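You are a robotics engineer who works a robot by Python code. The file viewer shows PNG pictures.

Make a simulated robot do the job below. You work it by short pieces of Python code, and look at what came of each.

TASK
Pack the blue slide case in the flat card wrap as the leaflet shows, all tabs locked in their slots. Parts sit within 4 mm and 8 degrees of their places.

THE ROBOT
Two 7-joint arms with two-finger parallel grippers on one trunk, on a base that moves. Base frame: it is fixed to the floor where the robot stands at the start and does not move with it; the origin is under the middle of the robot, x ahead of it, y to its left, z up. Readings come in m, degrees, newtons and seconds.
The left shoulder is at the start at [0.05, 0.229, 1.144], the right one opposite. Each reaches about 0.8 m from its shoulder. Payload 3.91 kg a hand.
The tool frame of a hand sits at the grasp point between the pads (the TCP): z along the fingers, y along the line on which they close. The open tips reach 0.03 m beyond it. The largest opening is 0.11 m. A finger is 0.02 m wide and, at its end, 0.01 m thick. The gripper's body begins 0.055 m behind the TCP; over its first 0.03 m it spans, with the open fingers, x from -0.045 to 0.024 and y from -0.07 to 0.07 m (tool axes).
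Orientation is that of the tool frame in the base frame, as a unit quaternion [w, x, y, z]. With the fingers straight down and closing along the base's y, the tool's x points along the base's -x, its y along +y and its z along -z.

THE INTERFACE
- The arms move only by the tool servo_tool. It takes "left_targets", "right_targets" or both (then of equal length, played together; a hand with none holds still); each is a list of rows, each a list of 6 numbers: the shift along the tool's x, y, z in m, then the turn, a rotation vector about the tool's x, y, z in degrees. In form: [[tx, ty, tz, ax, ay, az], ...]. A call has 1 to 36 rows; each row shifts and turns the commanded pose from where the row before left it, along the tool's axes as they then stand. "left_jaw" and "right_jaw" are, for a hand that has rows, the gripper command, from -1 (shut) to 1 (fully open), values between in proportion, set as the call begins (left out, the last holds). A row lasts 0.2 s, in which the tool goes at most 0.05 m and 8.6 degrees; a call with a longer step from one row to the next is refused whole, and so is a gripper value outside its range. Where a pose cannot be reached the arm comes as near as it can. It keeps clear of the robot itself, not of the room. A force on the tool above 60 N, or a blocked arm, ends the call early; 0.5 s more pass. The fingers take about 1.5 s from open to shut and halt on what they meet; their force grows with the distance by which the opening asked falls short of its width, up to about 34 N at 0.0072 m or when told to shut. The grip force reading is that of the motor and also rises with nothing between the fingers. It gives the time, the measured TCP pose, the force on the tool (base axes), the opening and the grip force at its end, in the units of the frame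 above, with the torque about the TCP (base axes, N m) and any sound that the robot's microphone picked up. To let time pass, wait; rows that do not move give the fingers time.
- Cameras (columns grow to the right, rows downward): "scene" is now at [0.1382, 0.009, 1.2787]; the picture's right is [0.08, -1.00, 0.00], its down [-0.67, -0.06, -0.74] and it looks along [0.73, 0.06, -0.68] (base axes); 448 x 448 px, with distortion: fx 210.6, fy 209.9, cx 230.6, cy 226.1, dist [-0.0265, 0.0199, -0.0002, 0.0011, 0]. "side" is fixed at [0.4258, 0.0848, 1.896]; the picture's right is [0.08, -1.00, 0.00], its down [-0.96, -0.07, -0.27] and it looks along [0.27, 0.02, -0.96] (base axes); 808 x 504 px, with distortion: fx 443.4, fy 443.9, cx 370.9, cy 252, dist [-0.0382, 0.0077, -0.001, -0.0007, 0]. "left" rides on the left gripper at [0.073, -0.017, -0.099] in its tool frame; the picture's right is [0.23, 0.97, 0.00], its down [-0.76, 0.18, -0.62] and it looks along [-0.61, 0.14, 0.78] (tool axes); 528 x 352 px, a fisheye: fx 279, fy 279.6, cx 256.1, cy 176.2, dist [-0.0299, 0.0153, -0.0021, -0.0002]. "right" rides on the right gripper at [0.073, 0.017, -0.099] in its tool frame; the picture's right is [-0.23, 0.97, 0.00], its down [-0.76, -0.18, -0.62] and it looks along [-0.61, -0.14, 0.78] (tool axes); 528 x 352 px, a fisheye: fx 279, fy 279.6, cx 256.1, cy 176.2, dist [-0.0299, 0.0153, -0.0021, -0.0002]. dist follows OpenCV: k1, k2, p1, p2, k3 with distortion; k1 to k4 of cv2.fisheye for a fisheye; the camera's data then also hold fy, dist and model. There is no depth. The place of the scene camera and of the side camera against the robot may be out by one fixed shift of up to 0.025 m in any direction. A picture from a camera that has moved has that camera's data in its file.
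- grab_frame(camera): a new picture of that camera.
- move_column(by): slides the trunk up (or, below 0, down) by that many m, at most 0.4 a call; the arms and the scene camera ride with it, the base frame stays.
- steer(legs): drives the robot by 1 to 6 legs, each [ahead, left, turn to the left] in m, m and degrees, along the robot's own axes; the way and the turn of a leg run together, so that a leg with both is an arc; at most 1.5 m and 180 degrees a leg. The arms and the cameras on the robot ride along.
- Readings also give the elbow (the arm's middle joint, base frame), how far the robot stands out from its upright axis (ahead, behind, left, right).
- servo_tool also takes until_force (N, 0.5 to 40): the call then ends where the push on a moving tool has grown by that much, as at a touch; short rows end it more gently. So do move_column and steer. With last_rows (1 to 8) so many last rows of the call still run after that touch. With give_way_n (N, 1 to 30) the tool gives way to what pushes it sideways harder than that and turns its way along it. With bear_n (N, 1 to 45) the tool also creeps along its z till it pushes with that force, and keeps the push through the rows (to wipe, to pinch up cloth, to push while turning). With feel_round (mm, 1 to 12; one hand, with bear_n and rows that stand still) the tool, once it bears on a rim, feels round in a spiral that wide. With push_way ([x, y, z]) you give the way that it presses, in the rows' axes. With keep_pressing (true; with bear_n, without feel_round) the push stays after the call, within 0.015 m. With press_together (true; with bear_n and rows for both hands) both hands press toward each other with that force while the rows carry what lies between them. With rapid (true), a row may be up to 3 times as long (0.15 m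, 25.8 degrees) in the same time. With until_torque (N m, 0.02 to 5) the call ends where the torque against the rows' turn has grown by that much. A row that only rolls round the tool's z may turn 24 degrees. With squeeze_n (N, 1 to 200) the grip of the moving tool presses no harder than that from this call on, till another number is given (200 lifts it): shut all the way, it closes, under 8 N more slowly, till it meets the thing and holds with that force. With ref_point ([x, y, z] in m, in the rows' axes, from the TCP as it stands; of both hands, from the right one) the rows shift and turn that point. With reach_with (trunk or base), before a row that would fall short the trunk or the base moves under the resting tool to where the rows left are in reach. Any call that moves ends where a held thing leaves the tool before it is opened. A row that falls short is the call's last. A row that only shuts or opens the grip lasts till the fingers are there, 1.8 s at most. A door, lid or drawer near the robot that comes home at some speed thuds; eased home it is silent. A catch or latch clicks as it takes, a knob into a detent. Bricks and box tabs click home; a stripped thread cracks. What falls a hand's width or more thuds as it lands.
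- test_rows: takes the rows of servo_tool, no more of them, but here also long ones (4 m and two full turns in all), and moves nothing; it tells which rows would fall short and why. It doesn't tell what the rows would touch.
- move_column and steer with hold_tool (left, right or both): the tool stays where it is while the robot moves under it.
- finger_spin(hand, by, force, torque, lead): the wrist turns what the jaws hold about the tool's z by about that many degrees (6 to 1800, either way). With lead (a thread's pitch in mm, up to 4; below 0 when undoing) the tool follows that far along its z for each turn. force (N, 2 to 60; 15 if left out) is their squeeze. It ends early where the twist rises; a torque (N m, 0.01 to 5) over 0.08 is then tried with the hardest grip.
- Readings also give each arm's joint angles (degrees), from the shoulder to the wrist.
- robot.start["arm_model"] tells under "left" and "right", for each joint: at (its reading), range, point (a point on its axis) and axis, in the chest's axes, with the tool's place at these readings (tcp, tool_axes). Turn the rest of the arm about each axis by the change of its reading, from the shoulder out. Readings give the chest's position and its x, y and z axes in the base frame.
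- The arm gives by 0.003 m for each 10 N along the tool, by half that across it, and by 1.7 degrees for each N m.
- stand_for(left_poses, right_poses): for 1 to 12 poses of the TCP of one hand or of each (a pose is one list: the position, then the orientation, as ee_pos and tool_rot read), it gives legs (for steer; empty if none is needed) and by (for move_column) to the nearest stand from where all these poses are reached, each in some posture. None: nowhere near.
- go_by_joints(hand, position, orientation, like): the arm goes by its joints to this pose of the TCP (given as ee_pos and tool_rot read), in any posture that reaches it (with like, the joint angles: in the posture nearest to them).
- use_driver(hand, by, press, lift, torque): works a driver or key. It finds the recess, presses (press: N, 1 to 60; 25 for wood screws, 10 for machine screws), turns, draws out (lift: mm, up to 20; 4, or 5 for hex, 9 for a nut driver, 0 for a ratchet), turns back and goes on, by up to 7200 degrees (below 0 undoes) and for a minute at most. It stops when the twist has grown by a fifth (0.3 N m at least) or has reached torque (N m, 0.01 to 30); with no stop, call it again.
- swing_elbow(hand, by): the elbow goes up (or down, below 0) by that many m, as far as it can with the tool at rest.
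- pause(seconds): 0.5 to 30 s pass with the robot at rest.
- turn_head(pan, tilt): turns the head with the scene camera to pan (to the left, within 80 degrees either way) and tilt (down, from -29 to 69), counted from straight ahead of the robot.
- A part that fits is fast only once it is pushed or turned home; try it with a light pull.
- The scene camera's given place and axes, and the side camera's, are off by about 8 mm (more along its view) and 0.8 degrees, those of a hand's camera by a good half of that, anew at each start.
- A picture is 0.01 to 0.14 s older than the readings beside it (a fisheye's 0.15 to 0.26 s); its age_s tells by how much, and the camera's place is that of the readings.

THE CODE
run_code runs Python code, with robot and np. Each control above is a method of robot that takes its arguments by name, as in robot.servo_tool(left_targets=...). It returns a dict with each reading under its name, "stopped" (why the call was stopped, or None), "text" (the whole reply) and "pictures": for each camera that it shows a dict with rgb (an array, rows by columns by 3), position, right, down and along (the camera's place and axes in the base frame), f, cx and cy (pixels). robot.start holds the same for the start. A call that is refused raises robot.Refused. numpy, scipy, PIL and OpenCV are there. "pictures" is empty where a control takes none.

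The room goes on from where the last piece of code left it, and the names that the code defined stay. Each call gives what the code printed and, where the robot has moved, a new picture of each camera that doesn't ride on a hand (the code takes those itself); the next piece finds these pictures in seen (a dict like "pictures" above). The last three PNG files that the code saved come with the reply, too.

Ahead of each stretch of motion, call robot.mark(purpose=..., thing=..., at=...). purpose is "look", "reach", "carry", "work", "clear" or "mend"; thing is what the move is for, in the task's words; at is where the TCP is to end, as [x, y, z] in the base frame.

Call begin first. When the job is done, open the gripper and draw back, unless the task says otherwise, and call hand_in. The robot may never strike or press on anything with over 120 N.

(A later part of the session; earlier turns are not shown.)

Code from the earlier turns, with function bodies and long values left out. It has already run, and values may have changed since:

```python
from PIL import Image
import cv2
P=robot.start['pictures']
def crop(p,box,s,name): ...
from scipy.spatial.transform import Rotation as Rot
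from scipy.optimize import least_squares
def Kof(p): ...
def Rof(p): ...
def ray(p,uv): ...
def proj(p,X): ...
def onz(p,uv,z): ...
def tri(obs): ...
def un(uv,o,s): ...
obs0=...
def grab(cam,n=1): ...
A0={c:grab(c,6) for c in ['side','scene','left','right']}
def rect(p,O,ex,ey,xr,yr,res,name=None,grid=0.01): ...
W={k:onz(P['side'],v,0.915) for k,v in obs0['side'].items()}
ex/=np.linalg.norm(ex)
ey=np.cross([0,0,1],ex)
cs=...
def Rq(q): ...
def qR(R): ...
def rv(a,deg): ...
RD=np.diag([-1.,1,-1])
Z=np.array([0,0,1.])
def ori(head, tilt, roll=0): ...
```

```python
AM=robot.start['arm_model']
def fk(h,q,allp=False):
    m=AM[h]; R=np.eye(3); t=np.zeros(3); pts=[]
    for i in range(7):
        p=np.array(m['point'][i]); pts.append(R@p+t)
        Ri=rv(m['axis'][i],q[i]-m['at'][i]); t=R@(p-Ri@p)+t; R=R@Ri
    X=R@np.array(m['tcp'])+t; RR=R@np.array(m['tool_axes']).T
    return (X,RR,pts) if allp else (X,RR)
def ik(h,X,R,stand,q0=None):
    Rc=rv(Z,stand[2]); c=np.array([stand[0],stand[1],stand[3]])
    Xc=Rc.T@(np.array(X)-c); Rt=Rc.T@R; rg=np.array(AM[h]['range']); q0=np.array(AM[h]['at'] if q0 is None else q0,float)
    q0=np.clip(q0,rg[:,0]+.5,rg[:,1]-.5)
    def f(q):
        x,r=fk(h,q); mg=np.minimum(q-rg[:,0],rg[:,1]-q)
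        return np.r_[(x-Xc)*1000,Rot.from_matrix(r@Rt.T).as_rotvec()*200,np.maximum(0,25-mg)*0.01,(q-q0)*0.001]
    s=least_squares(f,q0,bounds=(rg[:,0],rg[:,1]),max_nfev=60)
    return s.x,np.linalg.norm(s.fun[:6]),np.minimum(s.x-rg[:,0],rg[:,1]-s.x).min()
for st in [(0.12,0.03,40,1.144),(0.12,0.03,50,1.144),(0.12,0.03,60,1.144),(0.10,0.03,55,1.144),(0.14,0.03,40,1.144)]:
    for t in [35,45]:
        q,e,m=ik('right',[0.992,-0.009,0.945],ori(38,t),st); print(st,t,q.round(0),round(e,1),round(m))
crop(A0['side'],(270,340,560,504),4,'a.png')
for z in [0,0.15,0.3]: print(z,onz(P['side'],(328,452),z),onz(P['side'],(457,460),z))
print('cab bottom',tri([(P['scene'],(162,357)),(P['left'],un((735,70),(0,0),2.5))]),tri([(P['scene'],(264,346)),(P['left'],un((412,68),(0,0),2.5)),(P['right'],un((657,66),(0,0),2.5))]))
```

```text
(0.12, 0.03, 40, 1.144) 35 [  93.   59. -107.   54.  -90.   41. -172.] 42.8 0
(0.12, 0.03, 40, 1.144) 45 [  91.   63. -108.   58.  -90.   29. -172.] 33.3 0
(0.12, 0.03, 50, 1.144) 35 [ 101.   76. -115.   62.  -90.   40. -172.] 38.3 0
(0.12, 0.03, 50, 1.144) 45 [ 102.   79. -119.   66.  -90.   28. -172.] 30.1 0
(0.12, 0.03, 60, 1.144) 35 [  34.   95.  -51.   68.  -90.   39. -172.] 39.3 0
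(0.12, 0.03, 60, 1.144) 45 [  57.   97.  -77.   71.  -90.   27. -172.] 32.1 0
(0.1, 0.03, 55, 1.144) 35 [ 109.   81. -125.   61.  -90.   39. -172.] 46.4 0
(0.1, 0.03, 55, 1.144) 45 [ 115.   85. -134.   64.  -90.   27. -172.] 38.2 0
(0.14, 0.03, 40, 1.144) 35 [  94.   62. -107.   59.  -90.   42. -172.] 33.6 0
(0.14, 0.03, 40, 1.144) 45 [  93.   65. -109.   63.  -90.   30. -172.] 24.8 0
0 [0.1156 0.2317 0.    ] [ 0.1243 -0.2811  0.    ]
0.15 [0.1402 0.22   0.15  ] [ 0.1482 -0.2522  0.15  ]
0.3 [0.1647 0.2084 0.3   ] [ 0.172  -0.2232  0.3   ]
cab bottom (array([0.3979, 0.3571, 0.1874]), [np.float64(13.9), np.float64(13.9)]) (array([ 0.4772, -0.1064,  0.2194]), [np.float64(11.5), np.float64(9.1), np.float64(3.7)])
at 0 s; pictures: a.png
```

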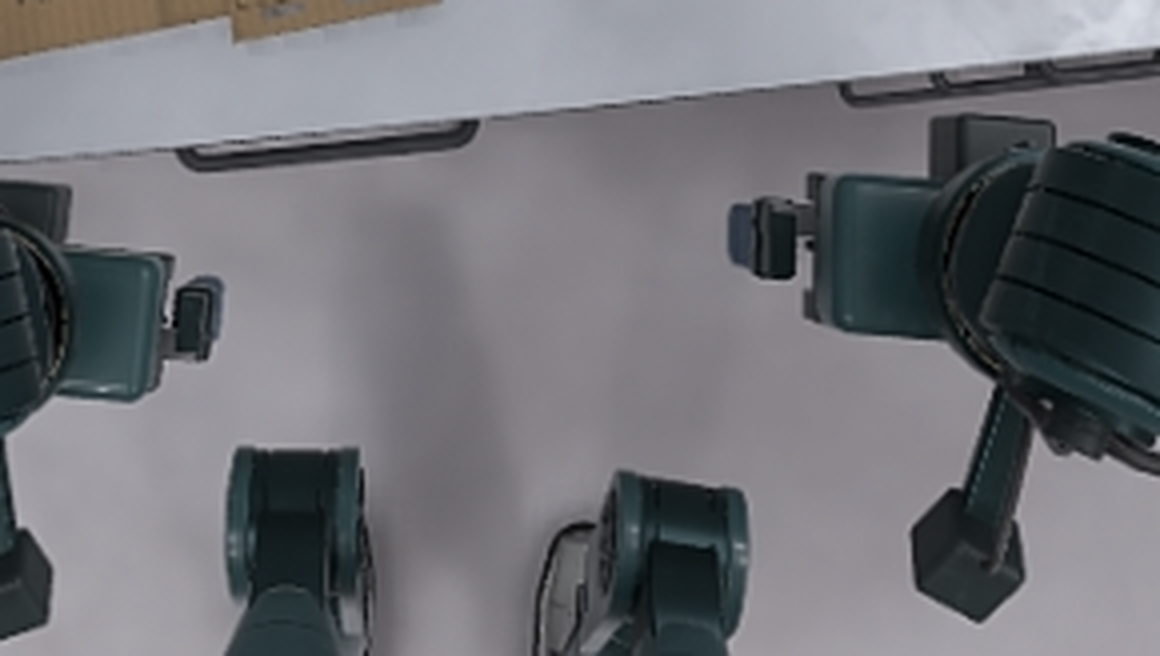

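```python
qn=[100,50,-80,60,90,-50,0]
for st in [(0.11,0.03,35,1.144),(0.11,0.03,45,1.144),(0.11,0.03,55,1.144),(0.125,0.03,40,1.144),(0.125,0.03,50,1.144),(0.125,0.03,50,1.22)]:
    for t in [35,45]:
        q,e,m=ik('right',[0.992,-0.009,0.945],ori(38,t),st,qn); print(st,t,q.round(0),round(e,1),round(m))
O=np.array([0.560,0.204,0.912]); HD=15.5
def Wp(u,v,w): return O+rv(Z,HD)@np.array([v,-u,w])/1000
def tipose(u,v,w,dh,t,roll=0):
    R=ori(HD+dh,t,roll); return Wp(u,v,w)-0.03*R[:,2],R
PR=[(50,-42,12,0,40),(-100,-41,0,90,0),(-75,-41,65,90,40),(116,-41,15,90,25),(51,100,0,0,0),(51,75,65,0,40),(51,-100,15,0,25),(51,-115,50,0,25)]
PL=[(-92,-41,60,-90,55),(0,-41,125,-90,50),(80,-41,40,-90,45),(35,90,60,-90,60),(35,0,120,-90,60),(45,-60,42,-90,50)]
for st in [(0.0,0.0,15,1.144),(0.0,0.0,15,1.27),(0.04,0.05,25,1.27),(0.0,0.05,25,1.27),(-0.04,0.04,20,1.25),(0.125,0.03,40,1.27)]:
    print(st)
    for h,PP in [('right',PR),('left',PL)]:
        out=[]
        for p in PP:
            q,e,m=ik(h,*tipose(*p),st,[80,50,-70,100,100,-90,30]); out.append((round(e),round(m)))
        print('  ',h,out)
```

```text
(0.11, 0.03, 35, 1.144) 35 [ 84.  33. -74.   8.  96. -55. -36.] 12.8 6
(0.11, 0.03, 35, 1.144) 45 [ 80.  40. -72.  19. 101. -47. -36.] 0.0 17
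(0.11, 0.03, 45, 1.144) 35 [ 81.  57. -79.  29. 100. -55. -26.] 0.0 27
(0.11, 0.03, 45, 1.144) 45 [ 76.  65. -79.  43. 104. -41. -24.] 0.0 41
(0.11, 0.03, 55, 1.144) 35 [ 80.  78. -86.  43. 106. -51. -23.] 0.0 41
(0.11, 0.03, 55, 1.144) 45 [ 78.  83. -90.  53. 114. -37. -24.] 0.0 50
(0.125, 0.03, 40, 1.144) 35 [ 82.  51. -80.  31.  98. -54. -23.] 0.0 29
(0.125, 0.03, 40, 1.144) 45 [ 77.  59. -80.  45. 100. -41. -20.] 0.0 43
(0.125, 0.03, 50, 1.144) 35 [ 81.  73. -86.  47. 101. -51. -18.] 0.0 45
(0.125, 0.03, 50, 1.144) 45 [ 78.  78. -88.  56. 106. -37. -18.] 0.0 54
(0.125, 0.03, 50, 1.22) 35 [ 67.  68. -81.  41. 108. -43. -24.] 0.0 39
(0.125, 0.03, 50, 1.22) 45 [ 59.  73. -76.  49. 113. -30. -27.] 0.0 47
(0.0, 0.0, 15, 1.144)
   right [(0, 29), (21, 0), (0, 28), (0, 35), (53, 6), (0, 30), (0, 29), (0, 25)]
   left [(0, 40), (0, 41), (0, 45), (18, 6), (0, 43), (0, 51)]
(0.0, 0.0, 15, 1.27)
   right [(0, 37), (31, 0), (0, 27), (0, 47), (64, 6), (0, 28), (0, 32), (0, 27)]
   left [(0, 42), (0, 48), (0, 42), (36, 6), (0, 46), (0, 50)]
(0.04, 0.05, 25, 1.27)
   right [(0, 29), (0, 25), (0, 54), (0, 48), (0, 29), (0, 39), (0, 25), (0, 20)]
   left [(0, 48), (0, 42), (0, 29), (30, 6), (0, 32), (0, 38)]
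(0.0, 0.05, 25, 1.27)
   right [(0, 34), (0, 23), (0, 52), (0, 48), (15, 6), (0, 44), (0, 30), (0, 25)]
   left [(0, 42), (0, 35), (0, 21), (59, 6), (0, 23), (0, 30)]
(-0.04, 0.04, 20, 1.25)
   right [(0, 39), (4, 0), (0, 38), (0, 43), (55, 6), (0, 42), (0, 32), (0, 28)]
   left [(0, 40), (0, 36), (0, 21), (70, 6), (0, 22), (0, 31)]
(0.125, 0.03, 40, 1.27)
   right [(0, 14), (0, 32), (0, 27), (0, 20), (0, 33), (0, 24), (0, 9), (0, 4)]
   left [(0, 43), (0, 35), (0, 24), (17, 1), (0, 26), (0, 33)]
at 0 s; pictures: none, as the robot has not moved
```

```python
S=robot.start
def upd(r):
    global S
    S={**S,**r}; return r
def leg_to(x,y,hd):
    x0,y0,h0=S['robot x, y, heading']; d=rv(Z,-h0)[:2,:2]@np.array([x-x0,y-y0]); th=np.radians(hd-h0)
    if abs(th)>1e-6:
        V=np.array([[np.sin(th),-(1-np.cos(th))],[1-np.cos(th),np.sin(th)]])/th; d=np.linalg.solve(V,d)
    return [float(d[0]),float(d[1]),float(hd-h0)]
robot.mark(purpose='reach',thing='blue slide case',at=[0.992,-0.009,0.945])
lg=leg_to(0.11,0.03,45); print(lg)
r=upd(robot.steer(legs=[lg])); print(r['text'])
A1={c:grab(c,4) for c in ['side','scene','left','right']}
crop(A1['right'],(0,0,528,352),2.5,'a.png'); crop(A1['left'],(0,0,528,352),2.5,'b.png')
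```

```text
[0.11592669833337654, -0.015363221095355038, 45.0]
clock: 2.6
left_ee_pos: [0.2064, 0.434, 1.14]
left_tool_rot: [0.0, -0.383, 0.924, 0.0]
left_ft_force: [0.9, 0.5, 0.3]
left_torque: [0.0, -0.01, -0.01]
left_finger_gap: 0.1102
left_grasp_force: 0.1
left_joint angles: [102.8, 52.6, -67.5, 115.8, 113.1, -115.0, 70.1]
left_elbow: [-0.0422, 0.5288, 1.1948]
right_ee_pos: [0.4719, 0.2352, 1.216]
right_tool_rot: [0.001, -0.383, 0.924, 0.001]
right_ft_force: [0.1, 0.3, -0.2]
right_torque: [0.04, 0.02, -0.04]
right_finger_gap: 0.1101
right_grasp_force: 0.1
right_joint angles: [123.1, 29.4, -85.2, 91.4, -59.2, 109.0, -111.4]
right_elbow: [0.5678, -0.0305, 1.2981]
trunk travel left (down, up): [-0.364, 0.139]
robot x, y, heading: [0.1112, 0.0267, 44.9]
stands out: [0.447, 0.295, 0.532, 0.427]
chest position: [0.1103, 0.0284, 1.1442]
chest axes: [[0.7064, 0.7078, 0.0003], [-0.7078, 0.7064, 0.0001], [-0.0001, -0.0003, 1.0]]
head pan, tilt: [4.7, 42.6]
at 3 s; pictures: scene, side, a.png, b.png
```

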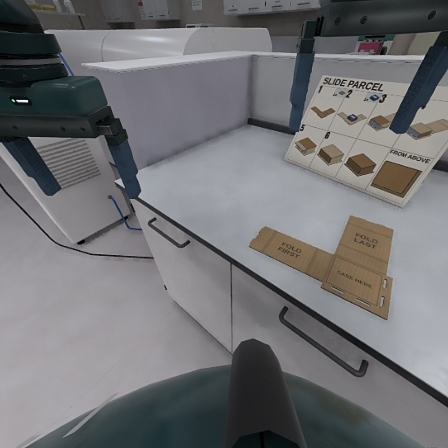

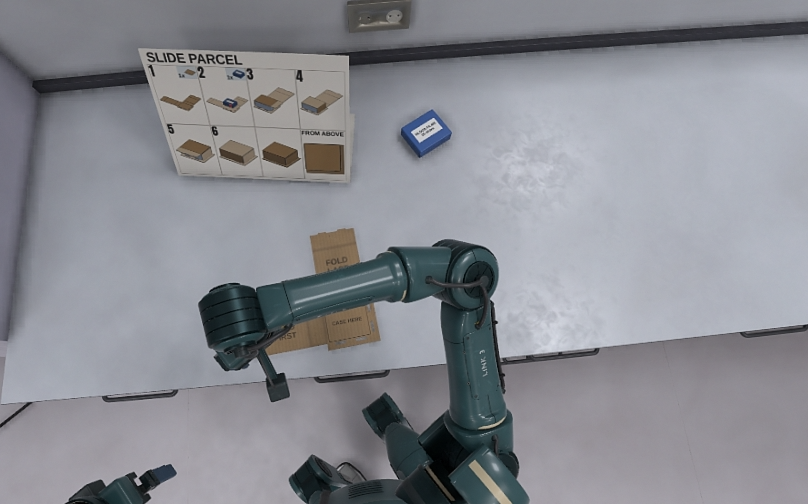

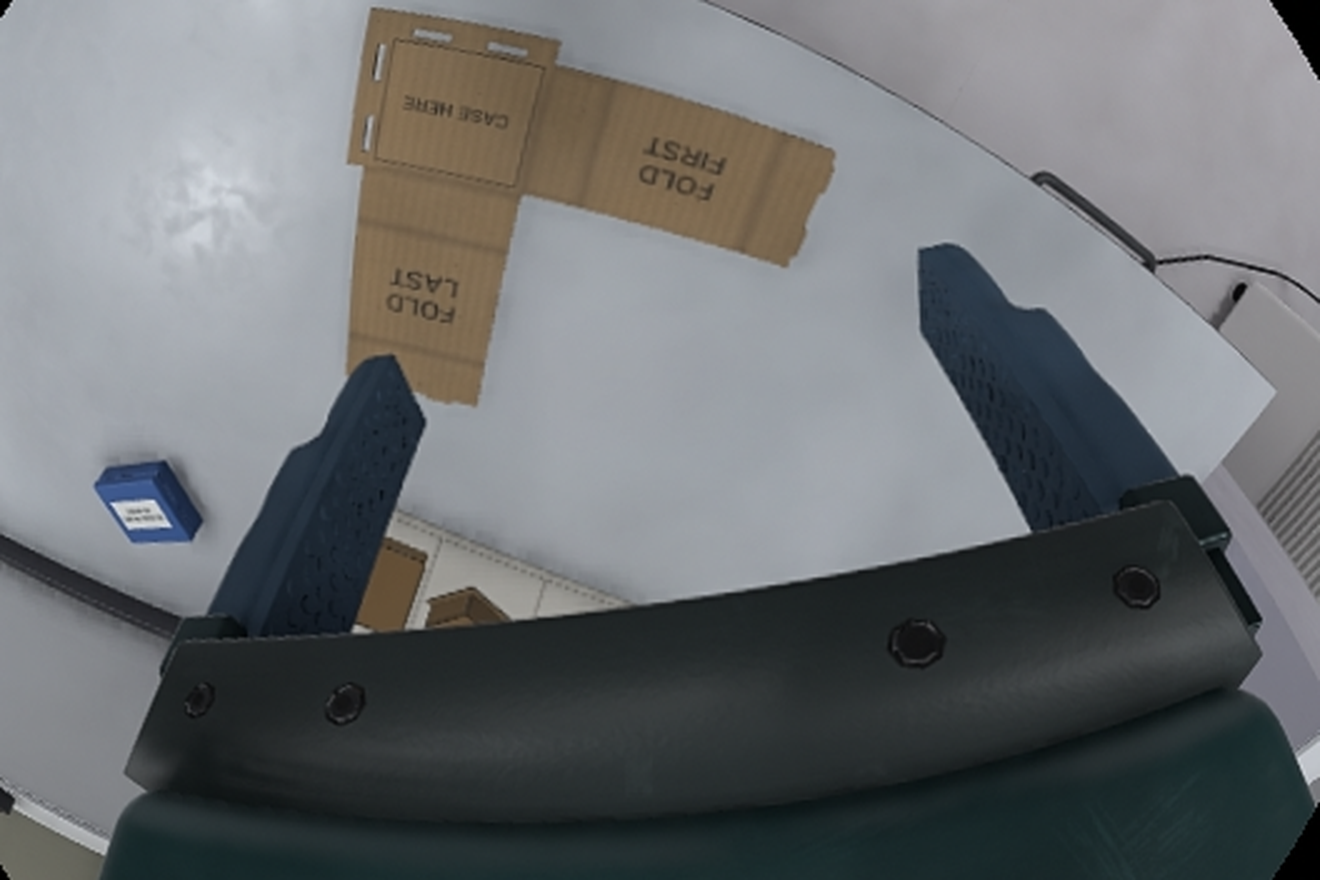

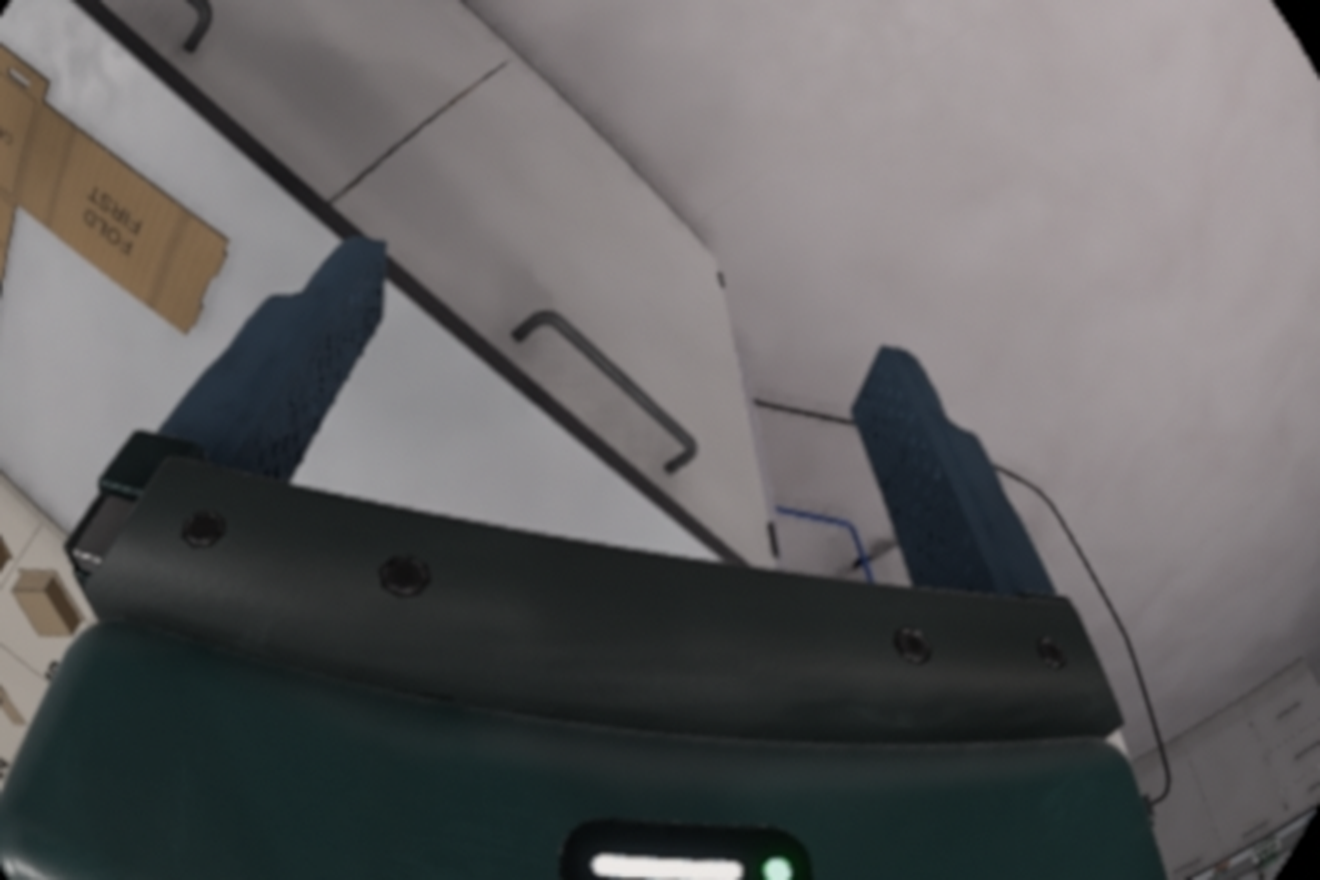

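```python
S1=dict(S)
def stand(): return (S['chest position'][0],S['chest position'][1],S['robot x, y, heading'][2],S['chest position'][2])
def fkw(h,q,st=None):
    st=st or stand(); X,R,pts=fk(h,q,True); Rc=rv(Z,st[2]); c=np.array([st[0],st[1],st[3]])
    return Rc@X+c,Rc@R,[Rc@p+c for p in pts]
Rg=ori(38,40); Xg=np.array([0.990,-0.009,0.945]); Xpre=Xg-0.06*Rg[:,2]+[0,0,0.025]
q1,e,m=ik('right',Xpre,Rg,stand(),qn); print(Xpre,q1,e,m)
q0=np.array(S['right_joint angles'])
for s in np.linspace(0,1,11):
    X,R,pts=fkw('right',q0+(q1-q0)*s); print(round(s,1),X,R[:,2],pts[3])
crop(A1['scene'],(275,65,448,215),7,'a.png')
crop(A1['right'],(25,170,95,230),14,'b.png')
crop(A1['right'],(125,0,345,170),6,'c.png')
```

```text
[ 0.9596 -0.0327  1.016 ] [ 89.33    73.541  -85.1535  56.4715  95.6333 -54.1257 -12.6843] 1.0802233979206818e-05 54.47152462632782
0.0 [0.4722 0.2348 1.2157] [-0.0004 -0.0002 -1.    ] [ 0.5679 -0.0292  1.2985]
0.1 [0.4486 0.2636 1.2272] [-0.4207  0.1929 -0.8864] [ 0.5821 -0.0449  1.2789]
0.2 [0.4514 0.2937 1.27  ] [-0.6975  0.4234 -0.5781] [ 0.5936 -0.062   1.2593]
0.3 [0.4974 0.3179 1.326 ] [-0.7354  0.6547 -0.1748] [ 0.6023 -0.0804  1.24  ]
0.4 [0.5882 0.3256 1.3703] [-0.5204  0.8327  0.1892] [ 0.6082 -0.0999  1.2215]
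0.5 [0.7085 0.308  1.3814] [-0.1267  0.9097  0.3955] [ 0.6114 -0.1204  1.2041]
0.6 [0.8319 0.2618 1.3492] [0.3125 0.8688 0.3841] [ 0.6118 -0.1416  1.1882]
0.7 [0.9308 0.1922 1.2779] [0.6559 0.7352 0.1711] [ 0.6097 -0.1635  1.174 ]
0.8 [0.9861 0.1112 1.1841] [ 0.8063  0.5684 -0.1637] [ 0.605  -0.1856  1.1619]
0.9 [0.9926 0.0327 1.0899] [ 0.7403  0.4383 -0.5098] [ 0.5981 -0.2077  1.152 ]
1.0 [ 0.9596 -0.0327  1.016 ] [ 0.5065  0.3957 -0.766 ] [ 0.589  -0.2296  1.1447]
at 3 s; pictures: a.png, b.png, c.png
```

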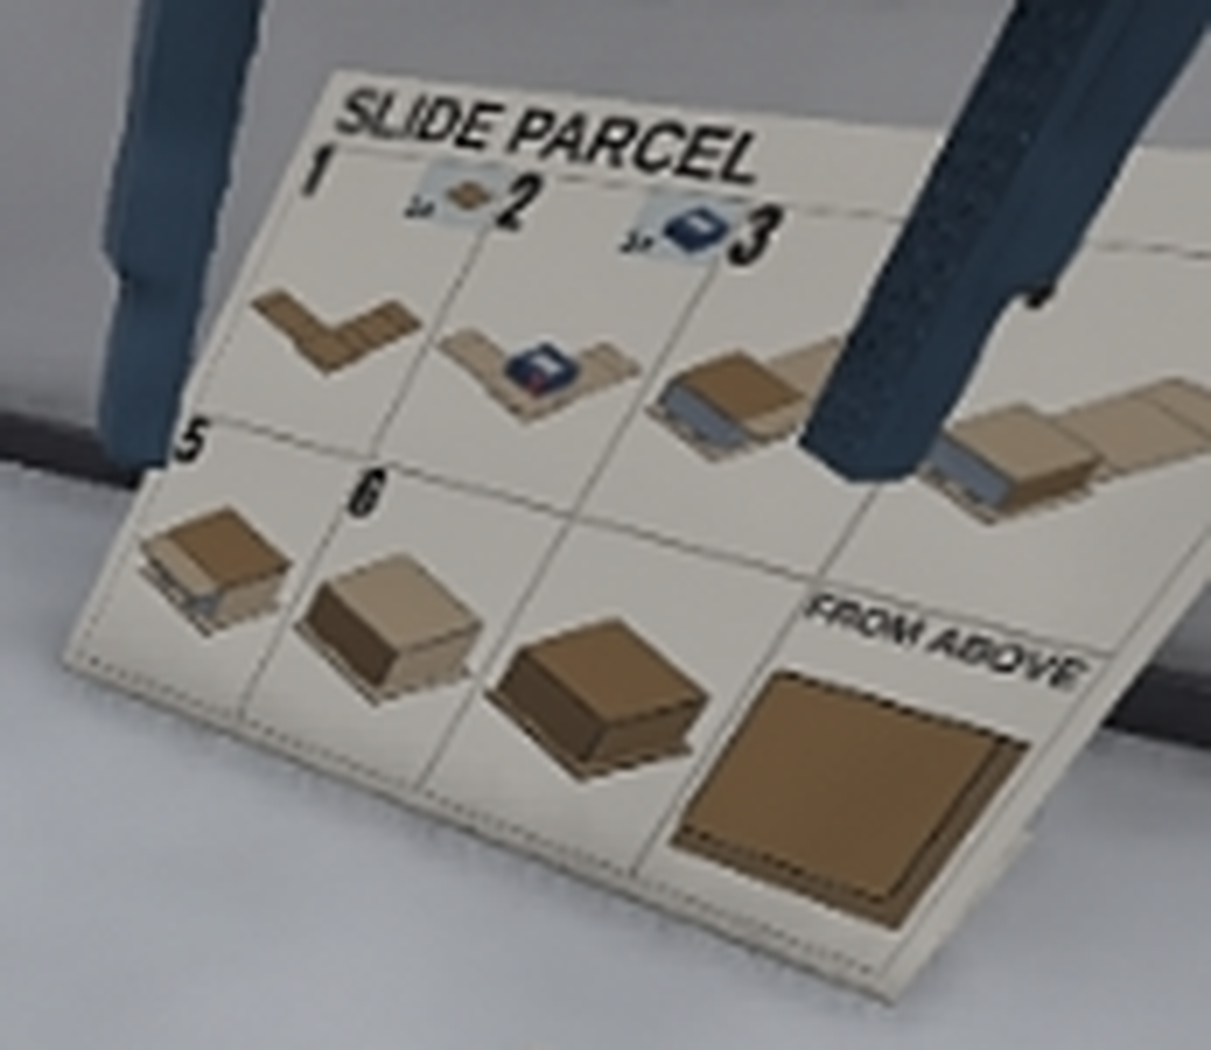

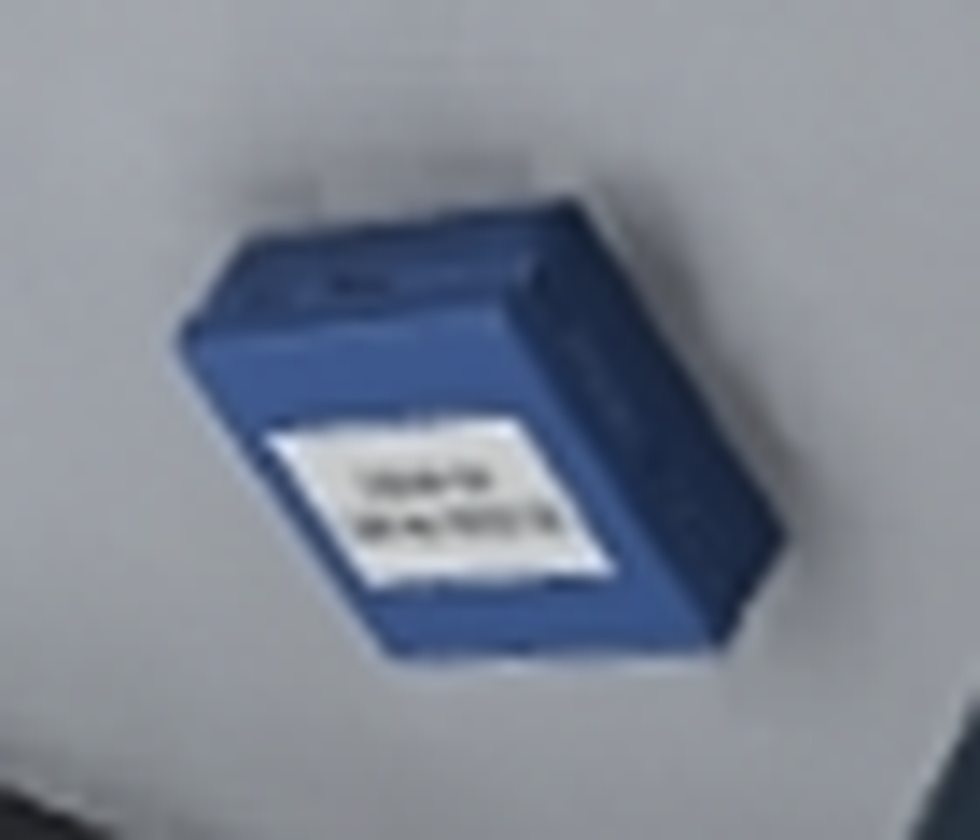

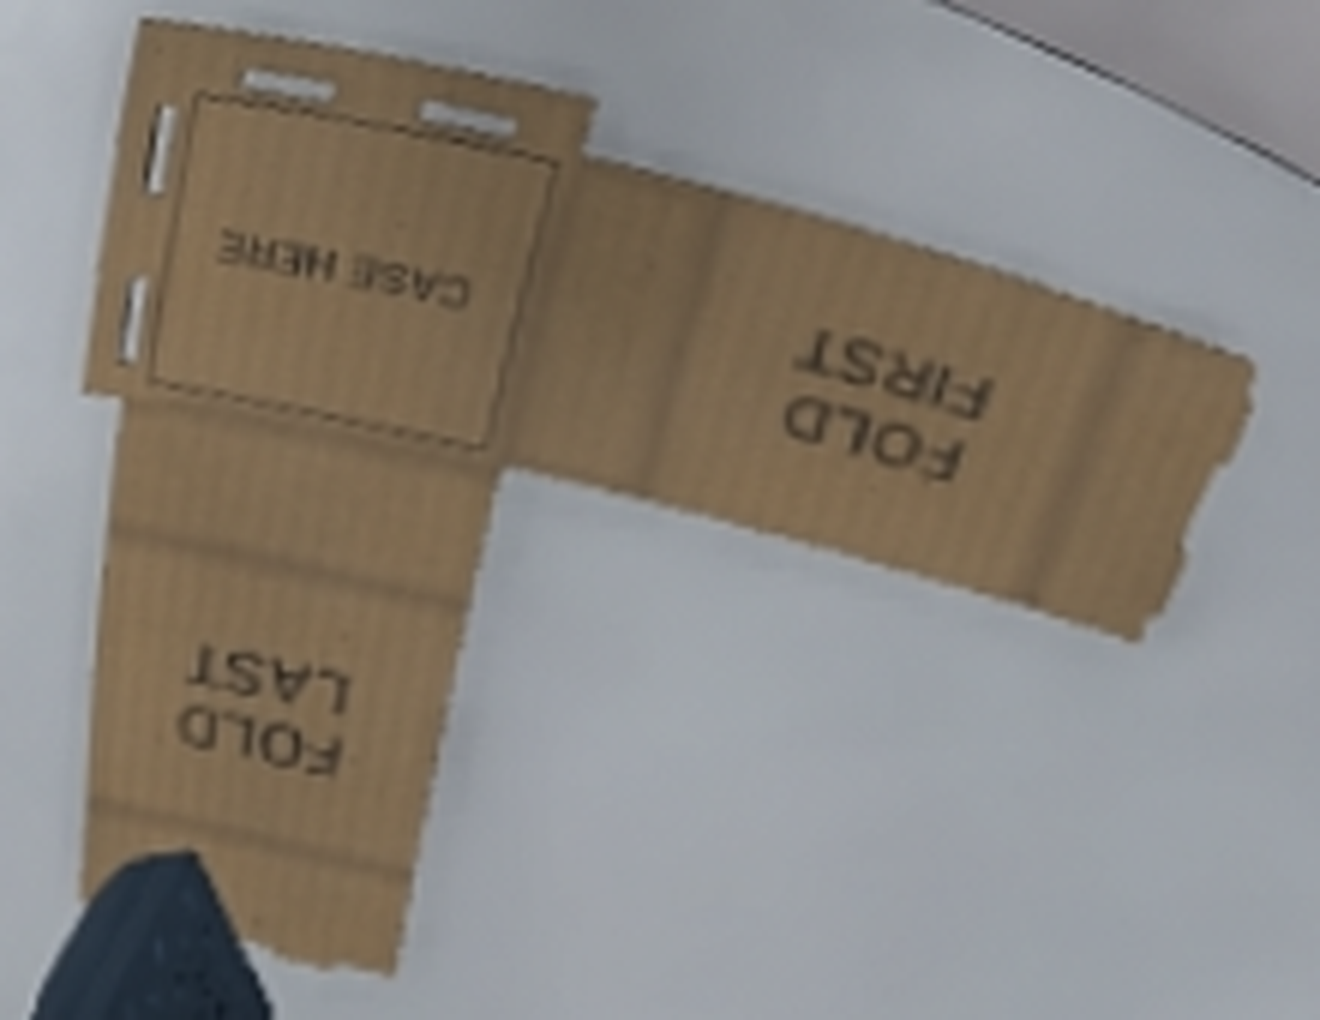

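```python
LF=np.array([np.array([0.865,0.17,0.912])+a*np.array([0.15,0.003,0.262])+b*np.array([-0.015,0.42,0]) for a in np.linspace(0,1,20) for b in np.linspace(0,1,20)])
for Xp in [(0.86,-0.11,1.07),(0.89,-0.088,1.06),(0.91,-0.072,1.05)]:
    q1,e,m=ik('right',Xp,ori(30,35),stand(),qn); ds=[];dl=[]
    for s in np.linspace(0,1,31):
        X,R,pts=fkw('right',q0+(q1-q0)*s); ds.append(np.linalg.norm(LF-(X+0.03*R[:,2]),axis=1).min())
        a=np.array(S['right_ee_pos']);d=np.array(Xp)-a;d/=np.linalg.norm(d); dl.append(np.linalg.norm(np.cross(X-a,d)))
    print(Xp,q1,min(ds),max(dl))
```

```text
(0.86, -0.11, 1.07) [ 97.0096  94.6608 -81.5257  86.9973  84.3271 -70.6554   7.1372] 0.1501478036229449 0.29309976759565565
(0.89, -0.088, 1.06) [ 96.7643  88.2043 -83.742   79.2481  84.2156 -67.9953   5.9791] 0.11973206864965337 0.29637536166168726
(0.91, -0.072, 1.05) [ 96.1315  83.65   -85.293   73.506   84.6878 -65.6561   4.9014] 0.0970314887197728 0.29840776581931105
at 3 s; pictures: none, as the robot has not moved
```

```python
robot.mark(purpose='reach',thing='blue slide case',at=[0.990,-0.009,0.945])
try:
    r=upd(robot.go_by_joints(hand='right',position=[0.86,-0.11,1.07],orientation=qR(ori(32,35)),like=[90,85,-78,87,90,-66,3])); print(r['text'])
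    S2=dict(S); A2={c:grab(c,4) for c in ['side','right']}
    crop(A2['right'],(0,0,528,352),2.5,'a.png')
except robot.Refused as e: print('refused',e)
```

```text
clock: 7.1
left_ee_pos: [0.2065, 0.4344, 1.1399]
left_tool_rot: [0.0, -0.383, 0.924, 0.0]
left_ft_force: [0.3, 0.8, 0.0]
left_torque: [0.0, 0.01, -0.01]
left_finger_gap: 0.1102
left_grasp_force: 0.1
left_joint angles: [102.9, 52.5, -67.5, 115.7, 113.2, -115.1, 70.1]
left_elbow: [-0.0459, 0.5292, 1.1946]
right_ee_pos: [0.8595, -0.1095, 1.0704]
right_tool_rot: [0.289, -0.263, 0.916, 0.085]
right_ft_force: [0.3, 0.3, 0.0]
right_torque: [0.0, 0.01, 0.01]
right_finger_gap: 0.1101
right_grasp_force: 0.1
right_joint angles: [85.6, 95.3, -71.0, 86.3, 87.2, -69.7, 4.1]
right_elbow: [0.5218, -0.3221, 1.1513]
trunk travel left (down, up): [-0.364, 0.139]
robot x, y, heading: [0.1113, 0.0269, 44.9]
stands out: [0.469, 0.295, 0.532, 0.698]
chest position: [0.1107, 0.0287, 1.1436]
chest axes: [[0.7061, 0.7081, 0.0001], [-0.7081, 0.7061, 0.0], [0.0, 0.0, 1.0]]
head pan, tilt: [4.7, 42.6]
at 7 s; pictures: scene, side, a.png
```

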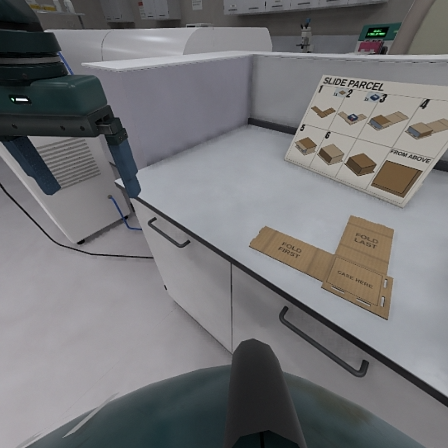

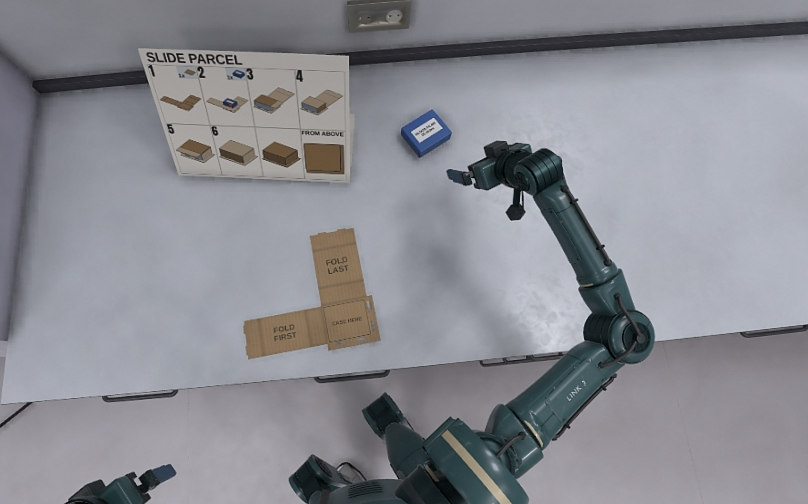

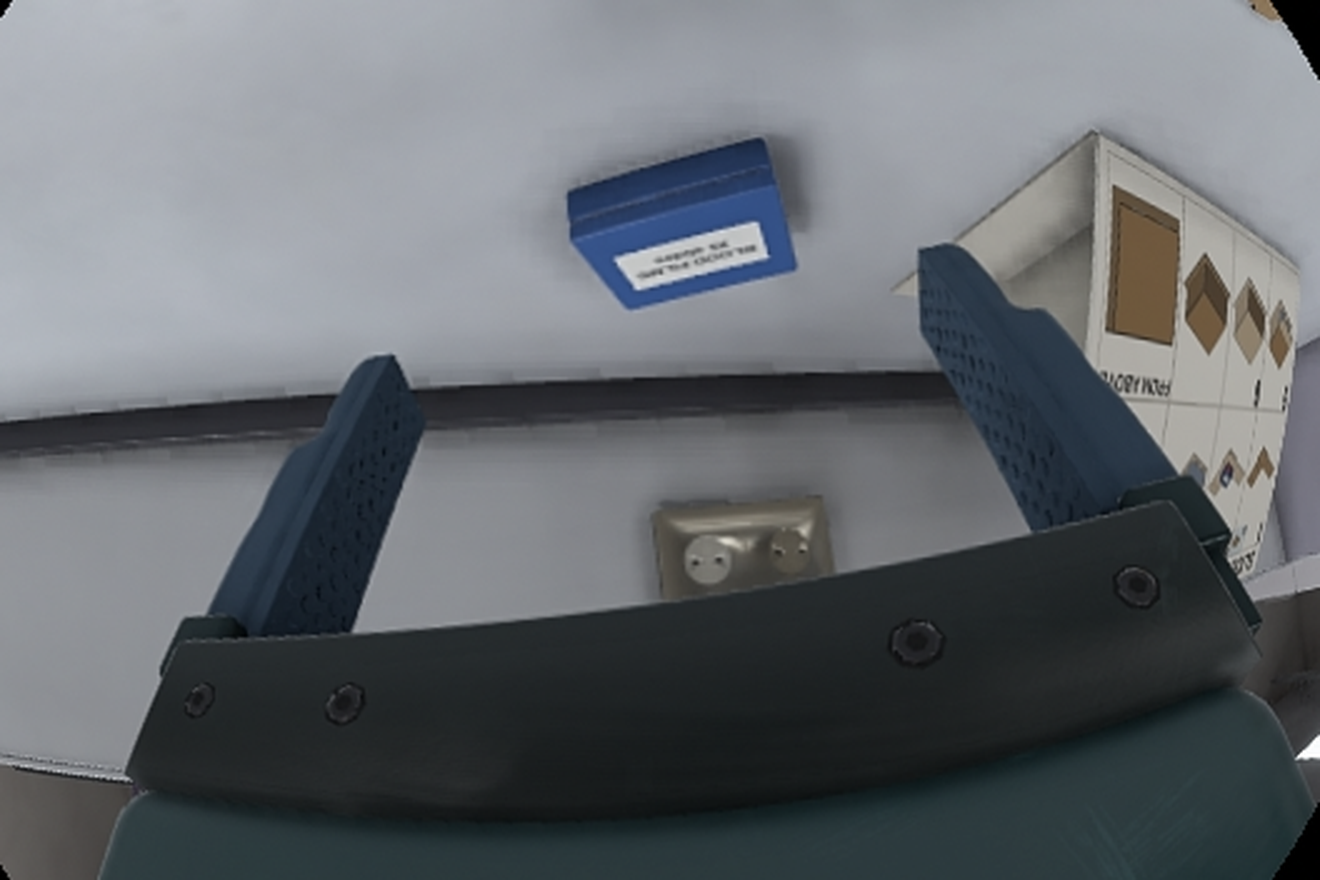

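```python
crop(A2['right'],(220,45,330,130),10,'a.png')
def pose(h,s=None):
    s=s or S; return np.array(s[h+'_ee_pos']),Rq(s[h+'_tool_rot'])
def multi(items,name):
    ims=[Image.fromarray(p['rgb']).crop(b).resize((int((b[2]-b[0])*s),int((b[3]-b[1])*s)),Image.LANCZOS) for p,b,s in items]
    w=ims[0].width;hh=ims[0].height;n=len(ims); out=Image.new('RGB',(w*2,hh*((n+1)//2)))
    for i,im in enumerate(ims): out.paste(im,((i%2)*w,(i//2)*hh))
    out.save(name)
multi([(A0['right'],(120,130,180,190),10),(A0['right'],(355,85,415,145),10),(A0['left'],(105,85,165,145),10),(A0['left'],(330,130,390,190),10)],'b.png')
for h in ['right','left']:
    X,R=pose(h,robot.start)
    print(h,proj(A0[h],[X+R@np.array(t) for t in [(.01,-.055,.03),(-.01,-.055,.03),(.01,.055,.03),(-.01,.055,.03)]]))
crop(A1['scene'],(240,205,405,330),8,'c.png')
print(S['right_tool_rot'],S['right_ee_pos'])
```

```text
right [[158.8196 140.4985]
 [172.0103 167.9246]
 [355.7893  99.8545]
 [357.293  132.1751]]
left [[156.1669 104.4686]
 [154.7545 136.6098]
 [353.2546 145.0039]
 [339.9637 172.1849]]
[0.289, -0.263, 0.916, 0.085] [0.8595, -0.1095, 1.0704]
at 7 s; pictures: a.png, b.png, c.png
```

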